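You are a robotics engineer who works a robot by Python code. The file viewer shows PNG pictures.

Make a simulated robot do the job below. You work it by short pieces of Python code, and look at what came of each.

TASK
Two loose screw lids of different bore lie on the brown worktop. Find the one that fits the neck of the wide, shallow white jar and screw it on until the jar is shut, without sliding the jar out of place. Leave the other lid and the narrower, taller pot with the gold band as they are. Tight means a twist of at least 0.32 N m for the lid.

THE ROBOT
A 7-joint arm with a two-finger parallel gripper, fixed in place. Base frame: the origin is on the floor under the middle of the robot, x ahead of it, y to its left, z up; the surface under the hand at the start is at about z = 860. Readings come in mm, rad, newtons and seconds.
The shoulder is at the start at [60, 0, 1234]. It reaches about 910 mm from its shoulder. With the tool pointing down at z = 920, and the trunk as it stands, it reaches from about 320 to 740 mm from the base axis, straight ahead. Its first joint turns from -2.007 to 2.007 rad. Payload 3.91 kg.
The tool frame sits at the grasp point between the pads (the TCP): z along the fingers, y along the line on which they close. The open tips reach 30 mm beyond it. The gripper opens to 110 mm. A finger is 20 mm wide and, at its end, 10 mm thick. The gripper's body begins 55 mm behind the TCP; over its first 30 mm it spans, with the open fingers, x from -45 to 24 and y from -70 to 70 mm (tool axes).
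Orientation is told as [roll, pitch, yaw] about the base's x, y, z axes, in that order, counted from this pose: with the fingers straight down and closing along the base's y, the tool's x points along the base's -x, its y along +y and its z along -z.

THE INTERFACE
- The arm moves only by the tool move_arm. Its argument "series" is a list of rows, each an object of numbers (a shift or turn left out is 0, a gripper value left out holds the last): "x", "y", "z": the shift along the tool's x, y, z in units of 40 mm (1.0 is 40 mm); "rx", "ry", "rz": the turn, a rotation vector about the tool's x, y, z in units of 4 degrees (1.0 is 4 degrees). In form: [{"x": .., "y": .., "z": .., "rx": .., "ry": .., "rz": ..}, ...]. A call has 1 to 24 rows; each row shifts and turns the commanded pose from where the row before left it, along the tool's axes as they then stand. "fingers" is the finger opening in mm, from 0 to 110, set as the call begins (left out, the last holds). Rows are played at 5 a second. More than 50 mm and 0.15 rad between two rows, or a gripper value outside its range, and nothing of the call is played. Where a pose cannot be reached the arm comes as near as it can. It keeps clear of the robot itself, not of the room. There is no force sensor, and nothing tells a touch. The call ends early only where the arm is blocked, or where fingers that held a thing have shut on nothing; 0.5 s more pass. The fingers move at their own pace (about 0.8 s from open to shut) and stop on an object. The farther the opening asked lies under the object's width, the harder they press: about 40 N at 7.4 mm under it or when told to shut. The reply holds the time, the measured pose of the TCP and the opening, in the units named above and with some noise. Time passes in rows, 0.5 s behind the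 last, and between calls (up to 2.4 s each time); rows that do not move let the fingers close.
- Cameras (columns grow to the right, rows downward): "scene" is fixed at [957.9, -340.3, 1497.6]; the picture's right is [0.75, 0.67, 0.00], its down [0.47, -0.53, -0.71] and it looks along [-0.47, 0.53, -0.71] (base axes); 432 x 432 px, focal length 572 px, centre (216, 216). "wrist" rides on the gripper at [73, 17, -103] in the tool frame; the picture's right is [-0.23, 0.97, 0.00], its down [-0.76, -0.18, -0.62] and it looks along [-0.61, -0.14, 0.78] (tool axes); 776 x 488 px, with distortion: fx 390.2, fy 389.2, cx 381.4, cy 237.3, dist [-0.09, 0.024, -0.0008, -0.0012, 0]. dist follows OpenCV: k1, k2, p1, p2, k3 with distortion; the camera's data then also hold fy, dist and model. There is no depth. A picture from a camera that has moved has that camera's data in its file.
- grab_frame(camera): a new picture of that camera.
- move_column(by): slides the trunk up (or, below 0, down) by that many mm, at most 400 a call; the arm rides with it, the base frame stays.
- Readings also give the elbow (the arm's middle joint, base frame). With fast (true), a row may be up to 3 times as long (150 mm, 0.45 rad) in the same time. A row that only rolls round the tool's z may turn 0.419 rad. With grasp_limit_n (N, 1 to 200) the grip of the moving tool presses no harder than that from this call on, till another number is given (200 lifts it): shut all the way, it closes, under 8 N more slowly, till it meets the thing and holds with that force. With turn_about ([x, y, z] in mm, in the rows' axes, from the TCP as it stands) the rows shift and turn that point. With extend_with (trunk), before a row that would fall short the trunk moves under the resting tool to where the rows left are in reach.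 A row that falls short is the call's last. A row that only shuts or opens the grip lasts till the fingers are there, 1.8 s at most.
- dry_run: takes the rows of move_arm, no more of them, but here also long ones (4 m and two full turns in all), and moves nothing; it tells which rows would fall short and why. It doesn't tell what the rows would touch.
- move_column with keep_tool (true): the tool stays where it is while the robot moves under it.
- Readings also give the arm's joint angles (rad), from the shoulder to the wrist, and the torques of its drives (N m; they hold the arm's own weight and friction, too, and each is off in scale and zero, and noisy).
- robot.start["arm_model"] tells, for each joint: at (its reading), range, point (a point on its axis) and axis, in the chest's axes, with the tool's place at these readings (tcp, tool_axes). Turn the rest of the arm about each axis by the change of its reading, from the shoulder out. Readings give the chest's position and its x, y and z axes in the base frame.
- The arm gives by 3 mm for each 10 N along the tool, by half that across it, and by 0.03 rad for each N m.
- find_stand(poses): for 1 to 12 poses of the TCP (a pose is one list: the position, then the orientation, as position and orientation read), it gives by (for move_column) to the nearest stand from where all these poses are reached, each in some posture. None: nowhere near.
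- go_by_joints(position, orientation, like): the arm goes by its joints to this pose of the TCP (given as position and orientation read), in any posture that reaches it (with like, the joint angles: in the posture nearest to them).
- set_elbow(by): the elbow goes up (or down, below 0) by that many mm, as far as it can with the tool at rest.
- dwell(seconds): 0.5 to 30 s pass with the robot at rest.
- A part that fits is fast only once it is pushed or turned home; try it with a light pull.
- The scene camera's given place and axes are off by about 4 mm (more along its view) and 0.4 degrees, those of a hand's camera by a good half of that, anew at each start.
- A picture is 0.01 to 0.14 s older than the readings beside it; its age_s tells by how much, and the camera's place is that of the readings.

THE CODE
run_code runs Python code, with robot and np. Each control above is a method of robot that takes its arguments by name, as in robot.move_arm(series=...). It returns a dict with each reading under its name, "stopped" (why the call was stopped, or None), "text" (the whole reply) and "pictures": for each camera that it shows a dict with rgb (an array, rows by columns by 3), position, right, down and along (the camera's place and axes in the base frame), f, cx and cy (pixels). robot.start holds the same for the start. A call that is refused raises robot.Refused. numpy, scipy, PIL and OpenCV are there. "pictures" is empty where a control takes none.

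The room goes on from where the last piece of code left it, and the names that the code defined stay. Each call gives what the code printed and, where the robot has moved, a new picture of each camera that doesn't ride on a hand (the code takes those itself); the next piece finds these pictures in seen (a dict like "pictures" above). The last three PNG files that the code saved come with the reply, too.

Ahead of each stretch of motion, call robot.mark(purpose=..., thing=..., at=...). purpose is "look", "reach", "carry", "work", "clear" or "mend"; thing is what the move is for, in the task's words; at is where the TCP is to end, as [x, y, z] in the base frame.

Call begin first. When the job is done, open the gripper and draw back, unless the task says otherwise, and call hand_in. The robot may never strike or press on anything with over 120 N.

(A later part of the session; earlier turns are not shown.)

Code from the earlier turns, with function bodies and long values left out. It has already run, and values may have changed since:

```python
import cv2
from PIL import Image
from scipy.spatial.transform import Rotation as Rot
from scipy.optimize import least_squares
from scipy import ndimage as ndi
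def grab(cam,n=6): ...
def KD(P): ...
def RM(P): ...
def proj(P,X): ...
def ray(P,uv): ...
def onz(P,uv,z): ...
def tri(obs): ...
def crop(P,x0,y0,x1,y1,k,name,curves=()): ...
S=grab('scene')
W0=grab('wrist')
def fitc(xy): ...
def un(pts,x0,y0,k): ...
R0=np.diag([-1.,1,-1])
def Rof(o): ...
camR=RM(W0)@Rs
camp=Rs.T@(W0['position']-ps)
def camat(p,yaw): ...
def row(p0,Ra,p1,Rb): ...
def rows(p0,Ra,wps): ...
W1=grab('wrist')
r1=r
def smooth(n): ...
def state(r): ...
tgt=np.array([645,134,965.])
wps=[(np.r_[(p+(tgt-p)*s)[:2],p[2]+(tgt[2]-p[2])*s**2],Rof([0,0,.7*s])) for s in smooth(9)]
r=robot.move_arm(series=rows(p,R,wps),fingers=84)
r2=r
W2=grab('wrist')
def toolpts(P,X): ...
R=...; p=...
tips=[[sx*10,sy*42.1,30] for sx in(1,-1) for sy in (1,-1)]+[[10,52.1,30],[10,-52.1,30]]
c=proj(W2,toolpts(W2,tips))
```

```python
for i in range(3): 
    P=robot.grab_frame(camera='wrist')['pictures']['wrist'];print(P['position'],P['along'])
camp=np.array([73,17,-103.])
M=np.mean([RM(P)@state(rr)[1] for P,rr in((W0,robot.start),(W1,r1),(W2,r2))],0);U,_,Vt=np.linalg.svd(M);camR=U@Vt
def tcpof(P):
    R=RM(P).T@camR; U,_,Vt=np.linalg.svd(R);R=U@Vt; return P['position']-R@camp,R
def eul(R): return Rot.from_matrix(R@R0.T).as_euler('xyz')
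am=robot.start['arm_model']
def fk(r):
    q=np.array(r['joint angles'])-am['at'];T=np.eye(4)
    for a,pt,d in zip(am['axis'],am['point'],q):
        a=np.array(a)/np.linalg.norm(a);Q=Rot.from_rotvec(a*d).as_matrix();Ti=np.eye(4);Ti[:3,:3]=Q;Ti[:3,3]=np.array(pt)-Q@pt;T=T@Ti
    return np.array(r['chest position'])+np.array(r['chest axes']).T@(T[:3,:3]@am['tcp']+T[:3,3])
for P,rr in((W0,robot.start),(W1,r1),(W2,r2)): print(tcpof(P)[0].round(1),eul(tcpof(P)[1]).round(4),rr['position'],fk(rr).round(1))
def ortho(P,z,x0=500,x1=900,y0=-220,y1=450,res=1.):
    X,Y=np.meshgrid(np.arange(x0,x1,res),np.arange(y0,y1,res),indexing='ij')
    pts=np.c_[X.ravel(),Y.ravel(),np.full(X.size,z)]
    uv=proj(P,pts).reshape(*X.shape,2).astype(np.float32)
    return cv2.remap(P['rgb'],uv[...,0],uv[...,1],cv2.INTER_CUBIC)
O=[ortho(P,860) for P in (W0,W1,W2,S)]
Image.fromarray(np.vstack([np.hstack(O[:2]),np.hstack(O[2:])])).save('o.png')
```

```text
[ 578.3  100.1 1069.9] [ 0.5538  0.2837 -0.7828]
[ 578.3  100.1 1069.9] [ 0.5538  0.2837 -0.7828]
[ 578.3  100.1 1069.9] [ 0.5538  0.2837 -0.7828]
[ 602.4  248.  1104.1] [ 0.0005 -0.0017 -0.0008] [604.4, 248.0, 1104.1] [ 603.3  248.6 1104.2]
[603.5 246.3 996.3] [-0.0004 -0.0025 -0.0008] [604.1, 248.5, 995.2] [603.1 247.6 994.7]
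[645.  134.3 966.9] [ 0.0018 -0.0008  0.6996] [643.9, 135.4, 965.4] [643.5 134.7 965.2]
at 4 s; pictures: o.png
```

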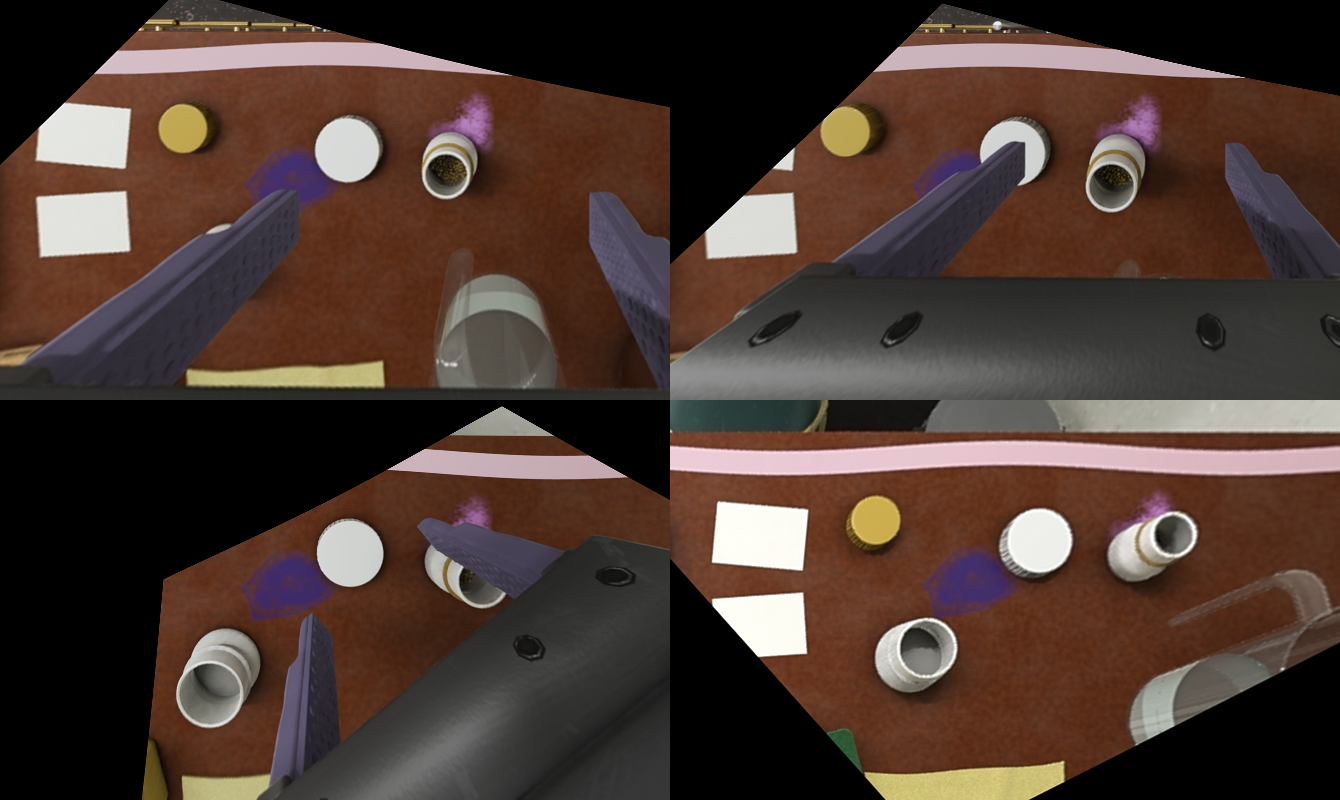

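```python
def gmask(P,width):
    m=np.ones(P['rgb'].shape[:2],np.uint8)
    if 'dist' not in P: return m
    im=P['rgb'].astype(int)
    cv2.fillPoly(m,[np.array([(30,488),(40,420),(95,318),(700,228),(776,300),(776,488)])],0)
    for s in (1,-1):
        X=[[x,s*(width/2+y),z] for x in(-14,16) for y,z in((-4,35),(16,35),(-4,-45),(28,-45),(26,10))]
        cv2.fillConvexPoly(m,cv2.convexHull(proj(P,toolpts(P,X)).astype(np.int32)),0)
    return m
def circ(x,y,z,r,n=72):
    a=np.arange(n)*2*np.pi/n;return np.c_[x+r*np.cos(a),y+r*np.sin(a),np.full(n,z)]
objs=[(645,134,37,876),(626,-22,30,876),(657,234,33,912),(757,15,40,898),(820,295,75,1000),(738,250,18,1000)]
def tmask(P,width,objs=objs):
    m=gmask(P,width)
    for x,y,rad,zt in objs:
        X=np.r_[circ(x,y,858,rad),circ(x,y,zt,rad)]
        c=(X-P['position'])@RM(P).T; ok=(c[:,2]>20)&(np.hypot(c[:,0],c[:,1])<1.6*c[:,2])
        if ok.sum()>3: cv2.fillConvexPoly(m,cv2.convexHull(proj(P,X[ok]).astype(np.int32)),0)
    return m
def omap(P,m,z,x0=535,x1=900,y0=-200,y1=450,res=.7):
    X,Y=np.meshgrid(np.arange(x0,x1,res),np.arange(y0,y1,res),indexing='ij')
    pts=np.c_[X.ravel(),Y.ravel(),np.full(X.size,z)]
    uv=proj(P,pts).reshape(*X.shape,2).astype(np.float32)
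    front=(((pts-P['position'])@P['along'])>20).reshape(X.shape)
    g=np.log(cv2.remap(P['rgb'].astype(np.float32),uv[...,0],uv[...,1],cv2.INTER_LINEAR)+15)
    g=cv2.GaussianBlur(g,(0,0),1.5)-cv2.GaussianBlur(g,(0,0),5)
    mm=cv2.erode(cv2.remap(m,uv[...,0],uv[...,1],cv2.INTER_NEAREST)*front.astype(np.uint8),np.ones((9,9),np.uint8))
    return g,mm,X,Y
def match(Pa,ma,Pb,mb,z,h=16,sr=14,th=.8):
    ga,a,X,Y=omap(Pa,ma,z);gb,b,_,_=omap(Pb,mb,z);out=[]
    for i in range(h+sr,ga.shape[0]-h-sr,20):
        for j in range(h+sr,ga.shape[1]-h-sr,20):
            if not(a[i-h:i+h+1,j-h:j+h+1].all() and b[i-h:i+h+1,j-h:j+h+1].all()):continue
            c=cv2.matchTemplate(gb[i-h-sr:i+h+sr+1,j-h-sr:j+h+sr+1],ga[i-h:i+h+1,j-h:j+h+1],cv2.TM_CCOEFF_NORMED)
            u,v=np.unravel_index(c.argmax(),c.shape)
            if c.max()<th or min(u,v)==0 or max(u,v)==2*sr:continue
            H=np.array([[c[u+1,v]+c[u-1,v]-2*c[u,v],(c[u+1,v+1]+c[u-1,v-1]-c[u+1,v-1]-c[u-1,v+1])/4],[0,c[u,v+1]+c[u,v-1]-2*c[u,v]]]);H[1,0]=H[0,1]
            if np.linalg.eigvalsh(H).max()>-.03:continue
            d=-np.linalg.solve(H,[(c[u+1,v]-c[u-1,v])/2,(c[u,v+1]-c[u,v-1])/2])+[u-sr,v-sr]
            out.append(np.r_[proj(Pa,[X[i,j],Y[i,j],z])[0],proj(Pb,[X[i,j]+.7*d[0],Y[i,j]+.7*d[1],z])[0]])
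    return np.array(out)
V={'S':S,'W0':W0,'W1':W1,'W2':W2};Wd={'S':0,'W0':110.1,'W1':110.1,'W2':84.2};RD={'W0':robot.start,'W1':r1,'W2':r2}
MK={k:tmask(V[k],Wd[k]) for k in V}
MT={}
for a,b in (('W0','W1'),('W0','W2'),('W1','W2'),('S','W0'),('S','W1'),('S','W2')):
    MT[a,b]=match(V[a],MK[a],V[b],MK[b],860,th=.7);print(a,b,len(MT[a,b]))
def edges(P,m,x,y,z,rad,sign,sr=4,ch=2,thr=12,n=90):
    c=proj(P,circ(x,y,z,rad,n));t=np.roll(c,-1,0)-np.roll(c,1,0);nr=np.c_[t[:,1],-t[:,0]];nr/=np.linalg.norm(nr,axis=1)[:,None]
    if ((c-c.mean(0))*nr).sum()<0:nr=-nr
    g=P['rgb'][...,ch].astype(float);s=np.arange(-sr,sr+.01,.1);out=[];g=ndi.spline_filter(g)
    for p,k in zip(c,nr):
        q=p+s[:,None]*k
        if ndi.map_coordinates(m,q[:,::-1].T,order=0).min()==0:continue
        d=sign*np.gradient(ndi.gaussian_filter1d(ndi.map_coordinates(g,q[:,::-1].T,order=3,prefilter=False),4),.1);i=d.argmax()
        if d[i]>thr and 2<i<len(s)-3: out.append(q[i])
    return np.array(out).reshape(-1,2)
tipobs=[(84.2,1,-1,un([560,177],200,150,8)),(84.2,-1,-1,un([712,503],200,150,8)),(84.2,1,1,un([193,211],470,100,8)),(84.2,-1,1,un([217,592],470,100,8))]
def prior(k):
    p1,R1=tcpof(V[k]);p2,R2=state(RD[k]);return (p1+p2+fk(RD[k]))/3,Rot.from_matrix([R1,R2]).mean().as_matrix()
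def setcam(P,p,M):
    Q=dict(P);Q['position']=p;Q['right'],Q['down'],Q['along']=M;return Q
def build(D):
    cR=Rot.from_rotvec(D['wr']).as_matrix()@camR;cp=camp+D['wp'];C={'T':setcam(W0,cp,cR)};T={}
    C['S']=setcam(S,S['position']+D['sp'],Rot.from_rotvec(D['sr']).as_matrix()@RM(S))
    for k in RD:
        p,R=PR[k];p=p+D[k][:3];R=Rot.from_rotvec(D[k][3:]).as_matrix()@R;T[k]=(p,R);C[k]=setcam(V[k],p+R@cp,cR@R.T)
    return C,T
EXTRA=[]
def resid(D):
    C,T=build(D);o=[D['wr']/.0045,D['wp']/2.5,D['sr']/.007,D['sp']/5,(D['tip']-[10,0,30])/[1,1.5,.7],(D['zt']-860)/5]
    for k in RD:o+=[D[k][:3]/.5,D[k][3:]/.001]
    for (a,b),m in MT.items():
        if len(m): o.append(((onz(C[a],m[:,:2],D['zt'][0])-onz(C[b],m[:,2:],D['zt'][0]))[:,:2]/(.8 if a=='S' else .5)).ravel())
    for (n,k),e in ED.items():
        if len(e):
            x,y,z,rad=D[n];o.append((np.linalg.norm(onz(C[k],e,z)[:,:2]-[x,y],axis=1)-rad)/(1 if k=='S' else .5))
    for w_,sx,sy,uv in tipobs: o.append((proj(C['T'],[sx*D['tip'][0],sy*(w_/2+D['tip'][1]),D['tip'][2]])[0]-uv)/.7)
    for f in EXTRA:o.append(f(D,C,T))
    return np.concatenate(o)
def solve(D):
    ks=list(D);sz=np.cumsum([0]+[len(D[k]) for k in ks]);unp=lambda x:{k:x[sz[i]:sz[i+1]] for i,k in enumerate(ks)}
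    s=least_squares(lambda x:resid(unp(x)),np.concatenate([D[k] for k in ks]).astype(float),loss='soft_l1',f_scale=1.5,x_scale='jac')
    sd=unp(np.sqrt(np.diag(np.linalg.pinv(s.jac.T@s.jac,rcond=1e-14))));D=unp(s.x)
    for k in ks:print(k,D[k].round(4 if k in('wr','sr') else 2),'+-',sd[k].round(4 if k in('wr','sr') else 2))
    print('rms',np.sqrt(np.mean(s.fun**2)));return D
np.set_printoptions(suppress=True,linewidth=150)
PR={k:prior(k) for k in RD};ED={}
D={'wr':np.zeros(3),'wp':np.zeros(3),'sr':np.zeros(3),'sp':np.zeros(3),'tip':np.array([10,0,30.]),'zt':np.array([860.]),**{k:np.zeros(6) for k in RD}}
D=solve(D);C,T=build(D)
print(tri([(C['S'],un([827,738],0,0,3)),(C['W0'],un([537,260],0,0,2)),(C['W2'],un([736,224],0,0,2))]))
print(tri([(C['S'],un([525,408],245,300,12)),(C['W2'],un([510,732],25,115,8))]))
print(tri([(C['S'],un([969,592],0,0,3)),(C['W0'],un([752,264],0,0,2)),(C['W1'],un([748,412],0,0,2))]))
```

```text
W0 W1 82
W0 W2 18
W1 W2 8
S W0 112
S W1 3
S W2 0
wr [ 0.0048 -0.0024  0.0041] +- [0.0018 0.0019 0.0021]
wp [-1.23 -1.33  1.48] +- [0.91 0.38 1.57]
sr [0.0071 0.0026 0.0014] +- [0.0024 0.0027 0.0023]
sp [ 1.78 -4.35  0.15] +- [2.45 2.78 2.67]
tip [ 9.88  0.3  29.87] +- [0.2  0.52 0.69]
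zt [858.76] +- [1.49]
W0 [-0.06 -0.52  0.    0.   -0.   -0.  ] +- [0.36 0.43 0.41 0.   0.   0.  ]
W1 [ 0.19  0.23  0.41 -0.   -0.    0.  ] +- [0.34 0.4  0.38 0.   0.   0.  ]
W2 [-0.14  0.26 -0.39  0.    0.    0.  ] +- [0.39 0.49 0.46 0.   0.   0.  ]
rms 0.20240978324330947
(array([649.62690656, 129.63173092, 867.54541358]), [array([-0.4,  0.2]), array([0. , 0.2]), array([0.7, 0.9])])
(array([761.90721566,   7.7430682 , 890.25460742]), [array([-0.7,  0.2]), array([0.9, 1.3])])
(array([659.73810123, 229.44468594, 902.37070603]), [array([-0.2, -0. ]), array([0.2, 0.4]), array([ 0. , -0.3])])
at 4 s; pictures: none, as the robot has not moved
```

```python
D.update(lid=np.array([649.6,129.6,868,31.3]),jar=np.array([762,8,890.5,28.2]),pot=np.array([659.7,229.4,902.4,21.3]))
D['gold']=np.r_[tri([(C['S'],un([572,913],0,0,3)),(C['W0'],un([219,299],0,0,2))])[0],24]
def getED(sr):
    ED.clear()
    for n in('lid','jar','pot','gold'):
        for k in V:
            if (n,k) in SKIP:continue
            ED[n,k]=edges(C[k],gmask(V[k],Wd[k]),*D[n],-1,sr=sr if k!='S' else sr*.6,ch=1 if n=='gold' else 2)
SKIP={('jar','W0'),('jar','W1'),('gold','W2')}
for a,b in MT: MT[a,b]=match(C[a],MK[a],C[b],MK[b],D['zt'][0],sr=5,th=.65)
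print({k:len(v) for k,v in MT.items()})
for sr in(3,2):
    getED(sr);D=solve(D);C,T=build(D)
print({k:len(v) for k,v in ED.items()})
crop(W2,20,30,560,280,3,'a.png',[proj(C['W2'],circ(*D[n])) for n in('lid','jar','pot')]+[proj(C['W2'],circ(*D['lid'][:2],D['zt'][0],D['lid'][3]))])
crop(S,240,175,350,380,6,'b.png',[proj(C['S'],circ(*D[n])) for n in('lid','jar','pot')]+[proj(C['S'],circ(*D['lid'][:2],D['zt'][0],D['lid'][3]))])
crop(W1,170,120,430,250,6,'c.png',[proj(C['W1'],circ(*D[n])) for n in('lid','pot')]+[proj(C['W1'],circ(*D['lid'][:2],D['zt'][0],D['lid'][3]))])
```

```text
{('W0', 'W1'): 75, ('W0', 'W2'): 13, ('W1', 'W2'): 6, ('S', 'W0'): 140, ('S', 'W1'): 47, ('S', 'W2'): 22}
wr [ 0.0041 -0.0018  0.0033] +- [0.0011 0.0017 0.002 ]
wp [-2.2  -1.48  2.85] +- [0.97 0.35 1.76]
sr [0.0081 0.0024 0.0006] +- [0.0007 0.0019 0.0019]
sp [-0.42 -0.95 -2.77] +- [2.03 2.3  2.67]
tip [ 9.77 -0.19 29.74] +- [0.21 0.57 0.72]
zt [858.93] +- [1.66]
W0 [-0.11 -0.64 -0.13 -0.   -0.   -0.  ] +- [0.33 0.42 0.43 0.   0.   0.  ]
W1 [ 0.02 -0.    0.8   0.   -0.    0.  ] +- [0.33 0.4  0.42 0.   0.   0.  ]
W2 [ 0.09  0.67 -0.45 -0.    0.   -0.  ] +- [0.36 0.63 0.47 0.   0.   0.  ]
lid [650.12 129.49 870.31  31.14] +- [0.89 0.52 1.65 0.12]
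jar [761.36   9.57 890.49  28.19] +- [1.05 0.96 1.64 0.12]
pot [660.45 228.67 901.66  21.1 ] +- [0.87 0.41 1.63 0.09]
gold [630.12 -29.06 870.35  23.52] +- [1.05 1.   1.66 0.1 ]
rms 0.5826985700952846
wr [ 0.0042 -0.0021  0.0037] +- [0.0011 0.0017 0.002 ]
wp [-1.8  -1.43  2.21] +- [0.9  0.34 1.64]
sr [0.0082 0.0023 0.0011] +- [0.0007 0.0019 0.0019]
sp [ 0.31 -2.45 -1.3 ] +- [1.98 2.21 2.55]
tip [ 9.82  0.03 29.8 ] +- [0.2  0.54 0.7 ]
zt [858.71] +- [1.53]
W0 [-0.06 -0.6  -0.05 -0.   -0.    0.  ] +- [0.33 0.41 0.41 0.   0.   0.  ]
W1 [ 0.07  0.1   0.57  0.   -0.    0.  ] +- [0.32 0.4  0.39 0.   0.   0.  ]
W2 [-0.02  0.46 -0.44 -0.    0.   -0.  ] +- [0.36 0.54 0.45 0.   0.   0.  ]
lid [650.26 129.31 870.28  31.12] +- [0.83 0.49 1.52 0.12]
jar [761.71   8.98 890.47  28.28] +- [0.99 0.9  1.51 0.12]
pot [660.5  228.76 901.6   21.08] +- [0.8  0.39 1.5  0.08]
gold [630.19 -29.7  870.16  23.57] +- [1.   0.95 1.52 0.09]
rms 0.3751600410849997
{('lid', 'S'): 90, ('lid', 'W0'): 90, ('lid', 'W1'): 44, ('lid', 'W2'): 88, ('jar', 'S'): 89, ('jar', 'W2'): 88, ('pot', 'S'): 90, ('pot', 'W0'): 90, ('pot', 'W1'): 90, ('pot', 'W2'): 15, ('gold', 'S'): 90, ('gold', 'W0'): 90, ('gold', 'W1'): 77}
at 4 s; pictures: a.png, b.png, c.png
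```

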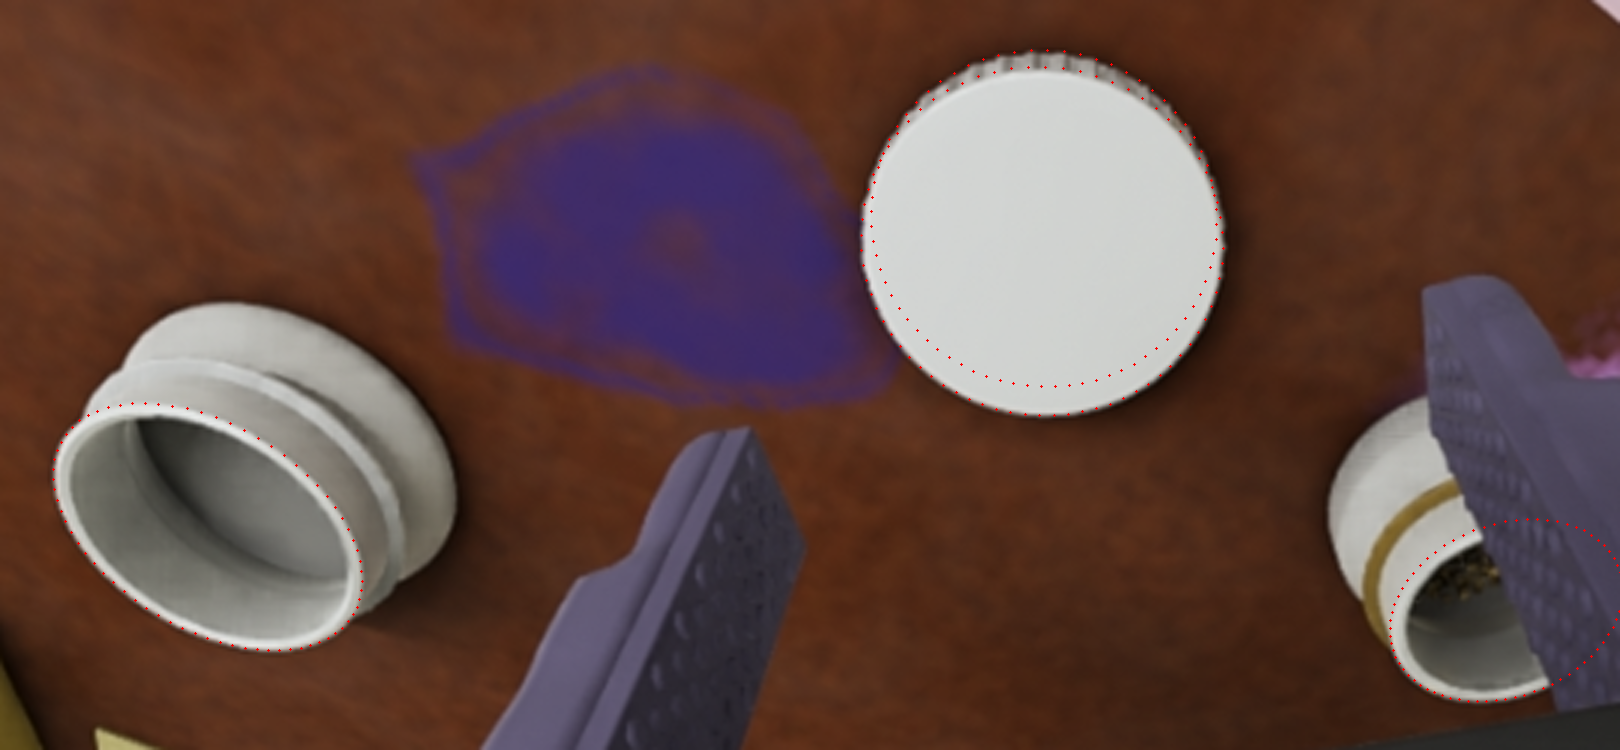

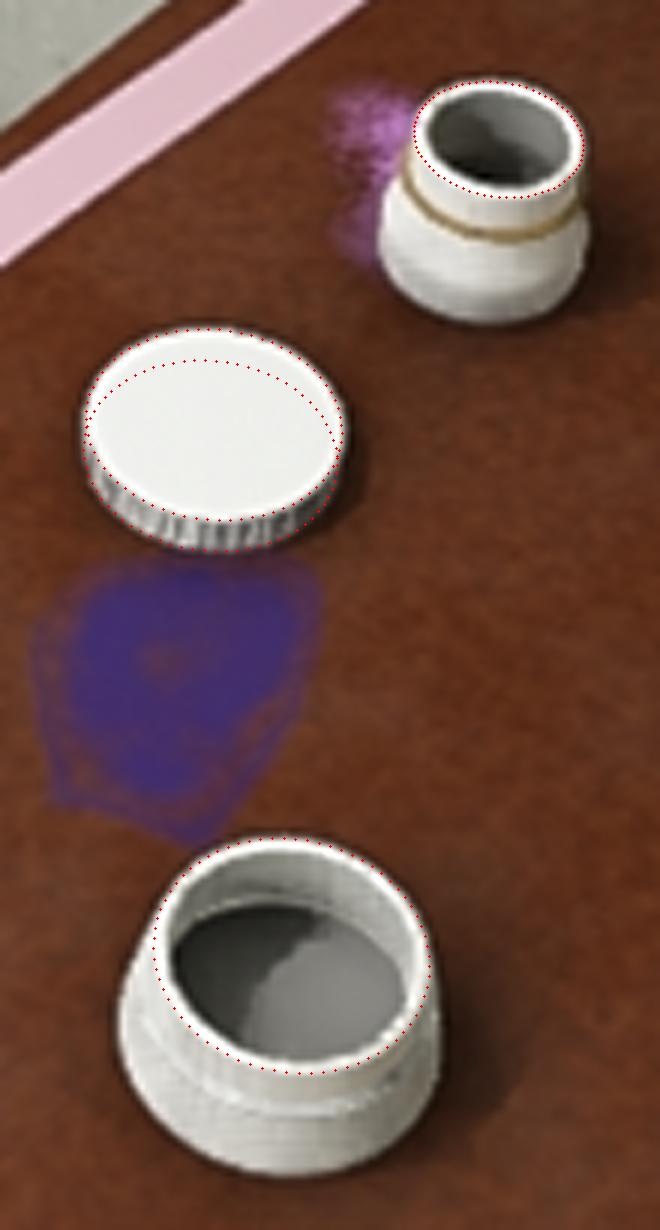

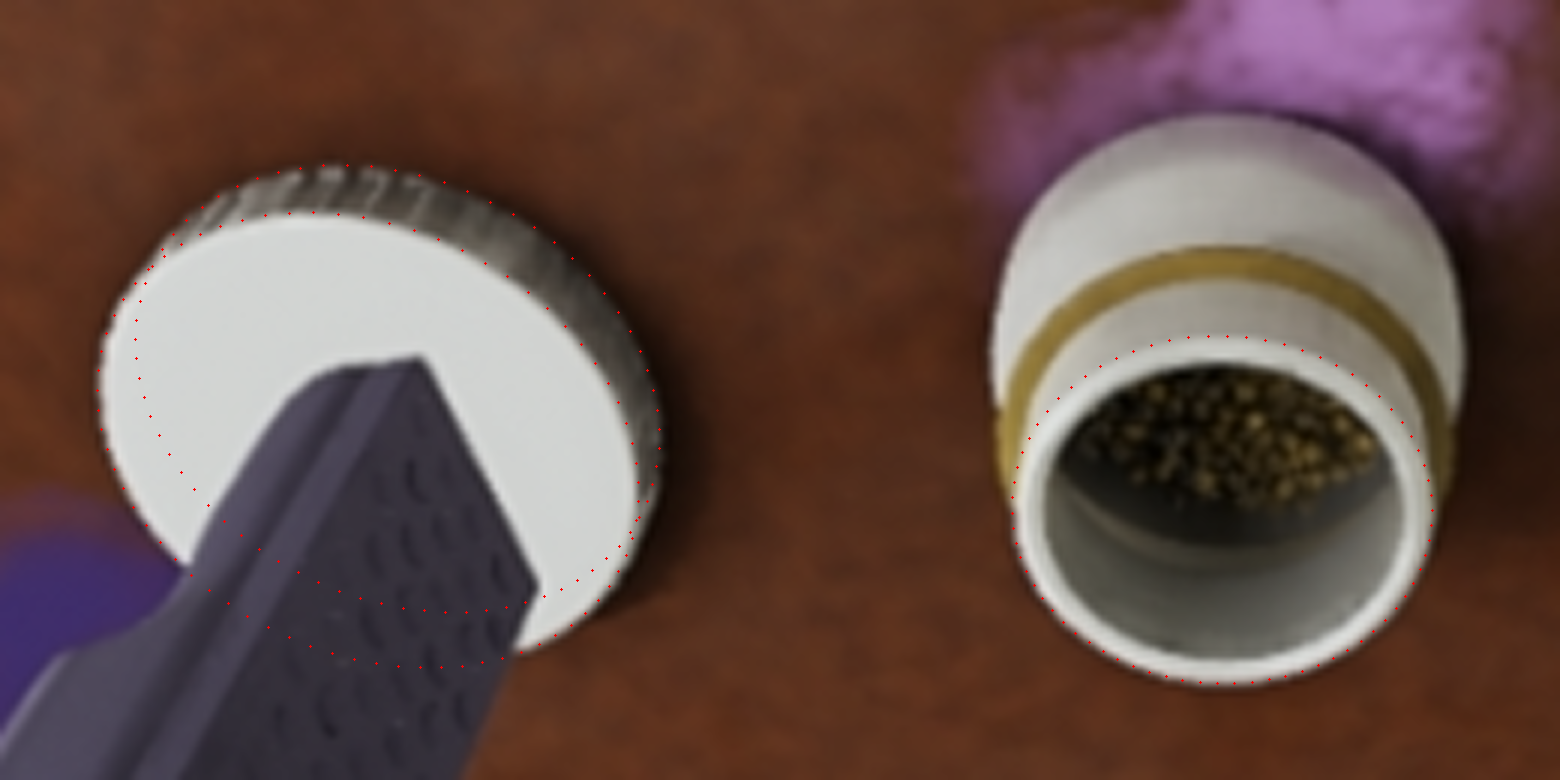

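```python
p,R=T['W2'];print(p)
for x in (760,762,763,764,765,766,768,770,775):
    wps=[([650,129,891],Rof([0,0,.7])),([660,120,930],Rof([0,0,1.0])),([x,9,935],Rof([0,0,2.8])),([x,9,915],Rof([0,0,2.8])),([x,9,910],Rof([0,0,0])),([x,9,900],Rof([0,0,-2.8]))]
    print(x,robot.dry_run(series=rows(p,R,wps))['text'][:420])
# jar profile
x,y,z,rad=D['jar']
col=un([(290,305),(380,276),(450,273),(550,285),(680,320),(800,392),(900,482),(990,595),(1030,690),(1040,790)],25,115,8)
inner=un([(550,330),(680,378),(800,458),(900,560),(960,650),(990,740)],25,115,8)
bs=un([(330,228),(420,158),(560,123),(720,150),(880,228),(1030,360),(1140,520),(1178,650),(1150,760)],25,115,8)
for nme,e in(('collar',col),('neckfoot',inner),('base',bs)):
    s=least_squares(lambda q:np.linalg.norm(onz(C['W2'],e,q[0])[:,:2]-[x,y],axis=1)-q[1],[875,30]);print(nme,s.x,s.fun.std())
```

```text
[644.13610589 135.26770924 965.39284104]
760 every row is in reach
762 every row is in reach
763 every row is in reach
764 every row is in reach
765 every row is in reach
766 would fall short: row 3, 4, 5, 6 (row 3: the arm is stretched; short by 4.0 mm and 0.035 rad; no clear posture reaches the last pose from here; it does with the tool turned by [0.175, -0.489, 0.0] rad about the base axes; with extend_with the robot looks for a place from which the rows are in reach)
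768 would fall short: row 3, 4, 5, 6 (row 3: the arm is stretched; short by 6.0 mm and 0.052 rad; no clear posture reaches the last pose from here; it does with the tool turned by [0.175, -0.489, 0.0] rad about the base axes; with extend_with the robot looks for a place from which the rows are in reach)
770 would fall short: row 3, 4, 5, 6 (row 3: the arm is stretched; short by 9.0 mm and 0.087 rad; no clear posture reaches the last pose from here; it does with the tool turned by [0.175, -0.489, 0.0] rad about the base axes; with extend_with the robot looks for a place from which the rows are in reach)
775 would fall short: row 3, 4, 5, 6 (row 3: the arm is stretched; short by 15.0 mm and 0.157 rad; no clear posture reaches the last pose from here; it does with the tool turned by [0.175, -0.489, 0.0] rad about the base axes; with extend_with the robot looks for a place from which the rows are in reach)
collar [877.26292684  30.71792437] 0.19772463914113447
neckfoot [880.02012404  28.49718313] 0.2368562956657159
base [861.44738771  34.07124388] 0.39312923452853327
at 4 s; pictures: scene
```

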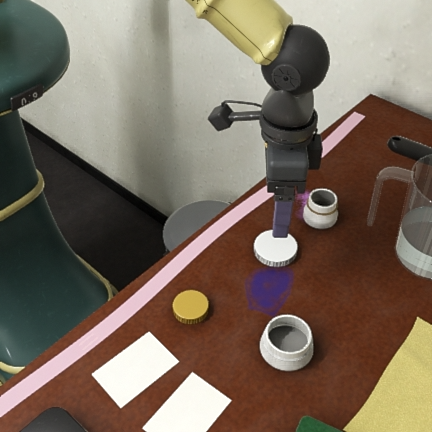

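```python
p=np.array([644.2,134.5,965.0]);R=Rof([0.001,-0.001,.7])
tgt=np.array([650.3,129.3,891.3])
wps=[(np.r_[(p+(tgt-p)*min(1,s*1.5))[:2],p[2]+(tgt[2]-p[2])*s],Rof([0,0,.7])) for s in smooth(7)]
r=robot.move_arm(series=rows(p,R,wps),fingers=78); print(r['text']); r3=r
cmd=wps[-1]
def addview(k,r):
    V[k]=grab('wrist');Wd[k]=r['grip_width'];RD[k]=r;PR[k]=prior(k);D[k]=np.zeros(6);MK[k]=tmask(V[k],Wd[k]);print(tcpof(V[k])[0].round(1),fk(r).round(1),PR[k][0].round(1))
addview('W3',r);C,T=build(D)
crop(V['W3'],0,0,776,488,2,'w.png',[proj(C['W3'],circ(*D[n])) for n in('lid','jar')])
```

```text
clock: 6.0
position: [650.1, 128.3, 891.1]
orientation: [0.001, -0.001, 0.7]
grip_width: 78.1
joint angles: [-0.096, 1.054, 0.22, 1.297, -0.26, 0.819, -0.314]
joint torques: [1.9, -20.92, 3.29, -7.08, 0.22, -0.11, 0.09]
elbow: [414.6, 40.2, 1280.9]
joints allow a turn about the tool's z of: [4.014, -3.142]
trunk travel left (down, up): [-709.0, 281.0]
chest position: [-0.2, -0.4, 1122.4]
chest axes: [[1.0, -0.0002, -0.0003], [0.0002, 1.0, -0.0001], [0.0003, 0.0001, 1.0]]
[650.8 127.7 890.3] [649.9 128.4 891.3] [650.3 128.1 890.9]
at 6 s; pictures: scene, w.png
```

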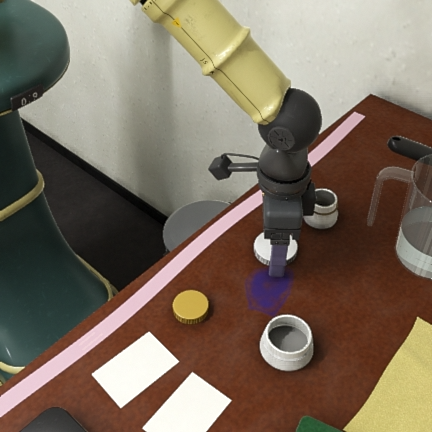

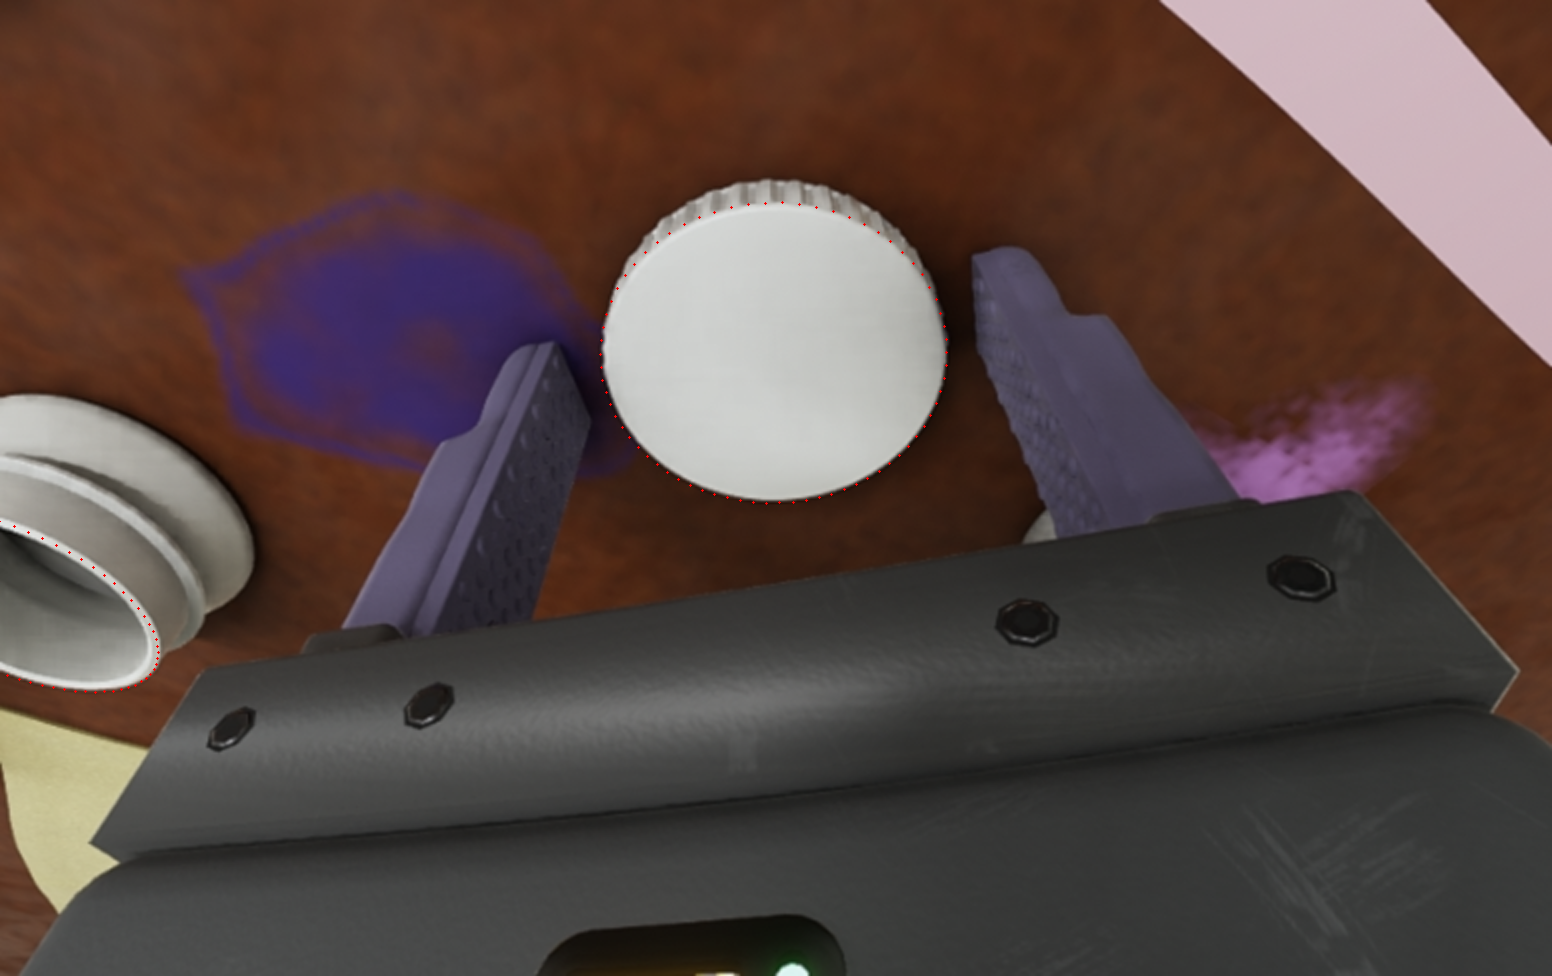

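```python
SKIP|={('gold','W3'),('pot','W3')}
for a in('W0','W2','S'): MT[a,'W3']=match(C[a],MK[a],C['W3'],MK['W3'],D['zt'][0],sr=5,th=.65);print(len(MT[a,'W3']))
getED(2.5);D=solve(D);C,T=build(D)
p,R=T['W3'];print('tcp',p,'lid in tool',R.T@(D['lid'][:3]-p))
```

```text
2
4
2
wr [ 0.0041 -0.0028  0.0042] +- [0.001  0.0017 0.0019]
wp [-1.25 -1.4   1.32] +- [0.78 0.33 1.44]
sr [0.0082 0.0021 0.0018] +- [0.0007 0.0018 0.0019]
sp [ 0.75 -3.7   0.09] +- [1.74 1.76 2.28]
tip [ 9.89  0.34 29.88] +- [0.19 0.47 0.69]
zt [858.63] +- [1.3]
W0 [ 0.02 -0.48 -0.13 -0.   -0.   -0.  ] +- [0.32 0.4  0.4  0.   0.   0.  ]
W1 [ 0.1   0.22  0.22  0.   -0.    0.  ] +- [0.31 0.38 0.3  0.   0.   0.  ]
W2 [-0.17  0.43 -0.51 -0.    0.   -0.  ] +- [0.3  0.38 0.34 0.   0.   0.  ]
lid [650.18 129.28 870.17  31.15] +- [0.7  0.39 1.3  0.1 ]
jar [761.85   8.48 890.7   28.39] +- [0.82 0.71 1.31 0.1 ]
pot [660.3  228.99 901.65  21.15] +- [0.68 0.35 1.3  0.07]
gold [630.11 -30.14 870.08  23.63] +- [0.88 0.73 1.31 0.08]
W3 [ 0.04 -0.16  0.4   0.    0.    0.  ] +- [0.31 0.38 0.42 0.   0.   0.  ]
rms 0.4008957180917789
tcp [650.31773845 127.96552538 891.29728356] lid in tool [-0.72984384  1.05608105 21.12943304]
at 6 s; pictures: none, as the robot has not moved
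```

```python
r=robot.move_arm(series=[{'x':-.7/40,'y':1./40},{'x':0},{'x':0}],fingers=0); print(r['text']); r4=r
addview('W4',r);C,T=build(D)
def lid_in_tool(P,width,q0=(0,0,21.1),show=None):
    Ct=dict(C['T']);Ct['rgb']=P['rgb'];q=np.array(q0,float);m=gmask(P,width);rad=D['lid'][3]
    for sr in(4,2):
        e=edges(Ct,m,*q,rad,-1,sr=sr,thr=6,n=180)
        s=least_squares(lambda q:np.linalg.norm(onz(Ct,e,q[2])[:,:2]-q[:2],axis=1)-rad,q,loss='soft_l1',f_scale=.2);q=s.x
    s2=least_squares(lambda q:np.linalg.norm(onz(Ct,e,q0[2])[:,:2]-q[:2],axis=1)-q[2],[0,0,rad],loss='soft_l1',f_scale=.2)
    print('lid in tool',q.round(2),'fixed z',s2.x.round(2),len(e),s.fun.std().round(2));return q
lid_in_tool(V['W3'],78);q=lid_in_tool(V['W4'],r['grip_width'])
crop(V['W4'],200,50,600,320,4,'w.png',[proj(C['T'],circ(*q,D['lid'][3]))])
```

```text
clock: 6.9
position: [650.5, 129.6, 891.3]
orientation: [-0.001, 0.001, 0.701]
grip_width: 60.6
joint angles: [-0.099, 1.054, 0.216, 1.299, -0.262, 0.815, -0.311]
joint torques: [1.58, -21.24, 3.08, -6.0, 0.12, -0.17, 0.1]
elbow: [412.9, 43.9, 1283.9]
joints allow a turn about the tool's z of: [4.014, -3.142]
trunk travel left (down, up): [-709.0, 281.0]
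chest position: [-0.4, -0.4, 1122.4]
chest axes: [[1.0, -0.0002, -0.0001], [0.0002, 1.0, -0.0001], [0.0001, 0.0001, 1.0]]
[650.2 127.6 892.3] [649.8 128.1 890.7] [650.1 128.4 891.4]
lid in tool [-0.97  1.04 21.53] fixed z [-0.72  1.09 31.04] 158 0.15
lid in tool [-0.88 -0.19 21.07] fixed z [-0.9  -0.2  31.16] 104 0.17
at 7 s; pictures: scene, w.png
```

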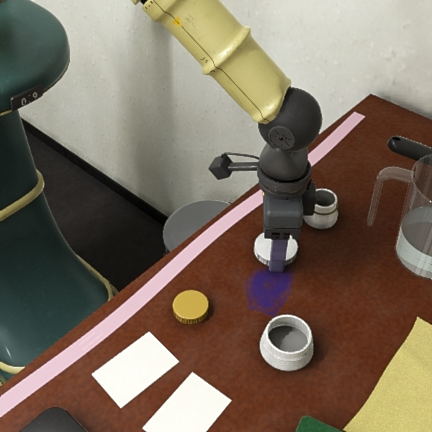

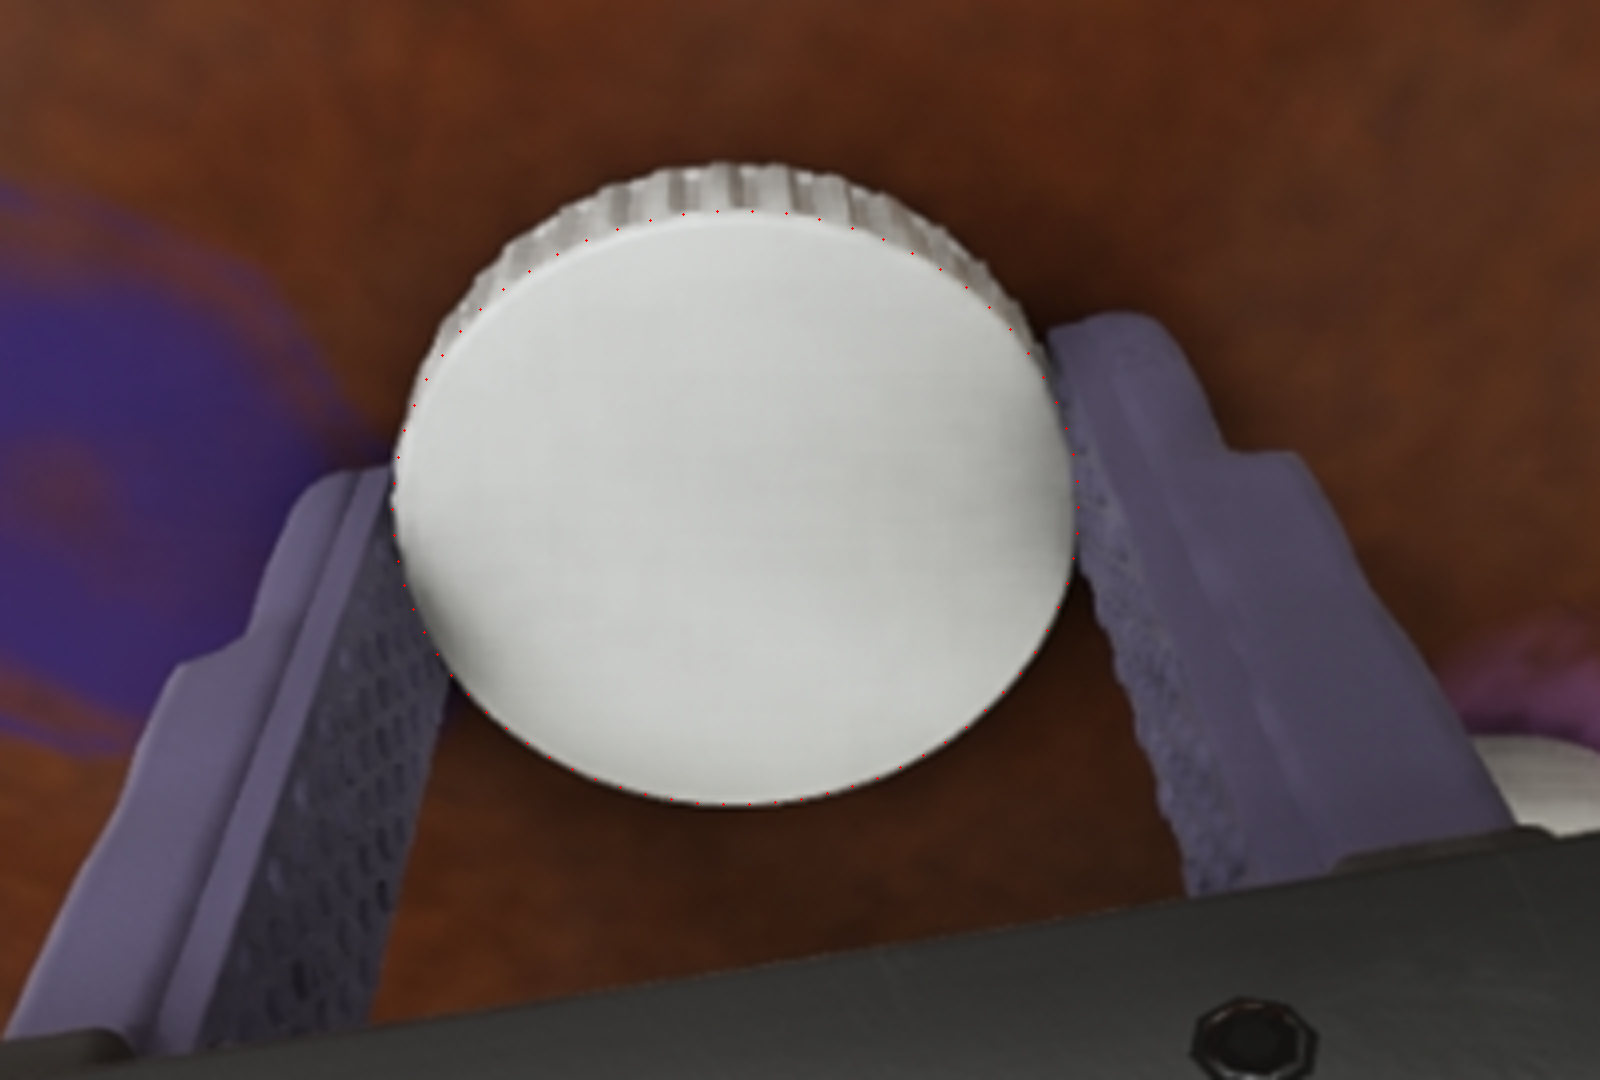

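```python
def trap(n,k=3):
    v=np.minimum(np.minimum(np.arange(1,n+1),np.arange(n,0,-1))/k,1);return np.cumsum(v)/v.sum()
def bez(Pn,s):
    Pn=np.array(Pn,float)
    while len(Pn)>1:Pn=Pn[:-1]*(1-s)+Pn[1:]*s
    return Pn[0]
p=np.array([650.2,129.0,891.2]);R=Rof([0,0,.7])
n=18
wps=[(bez([p,p+[0,0,62],[712,58,962],[757,11,946]],s),Rof([0,0,.7+2.1*u])) for s,u in zip(trap(n),np.r_[0,trap(n-1)])]
ser=rows(p,R,wps);d=robot.dry_run(series=ser)['text'];print(d)
if d.startswith('every'):
    robot.mark(purpose='carry',thing='white screw lid onto the wide white jar',at=[762,8.5,918])
    r=robot.move_arm(series=ser); print(r['text']); r5=r
    addview('W5',r);C,T=build(D)
    q=lid_in_tool(V['W5'],r['grip_width'])
    crop(V['W5'],0,0,776,488,2,'w.png',[proj(C['W5'],circ(*D['jar']))])
    crop(V['W5'],250,40,530,280,5,'a.png',[proj(C['W5'],circ(*D['jar']))])
```

```text
every row is in reach
clock: 11.0
position: [756.0, 13.7, 945.8]
orientation: [0.004, -0.002, 2.8]
grip_width: 60.6
joint angles: [0.11, 1.36, 0.646, 0.48, -0.642, 1.398, -2.62]
joint torques: [1.94, -24.05, 4.81, -6.42, -0.03, -0.2, 0.15]
elbow: [444.7, -19.2, 1178.0]
joints allow a turn about the tool's z of: [5.76, -0.349]
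trunk travel left (down, up): [-709.0, 281.0]
chest position: [-0.1, -0.8, 1123.6]
chest axes: [[1.0, 0.0014, 0.0003], [-0.0014, 1.0, 0.0], [-0.0003, 0.0, 1.0]]
[756.4  12.2 946.1] [756.6  12.5 946.3] [756.3  12.8 946.1]
lid in tool [-1.06 -0.12 21.27] fixed z [-0.96 -0.1  31.11] 97 0.19
at 11 s; pictures: scene, w.png, a.png
```

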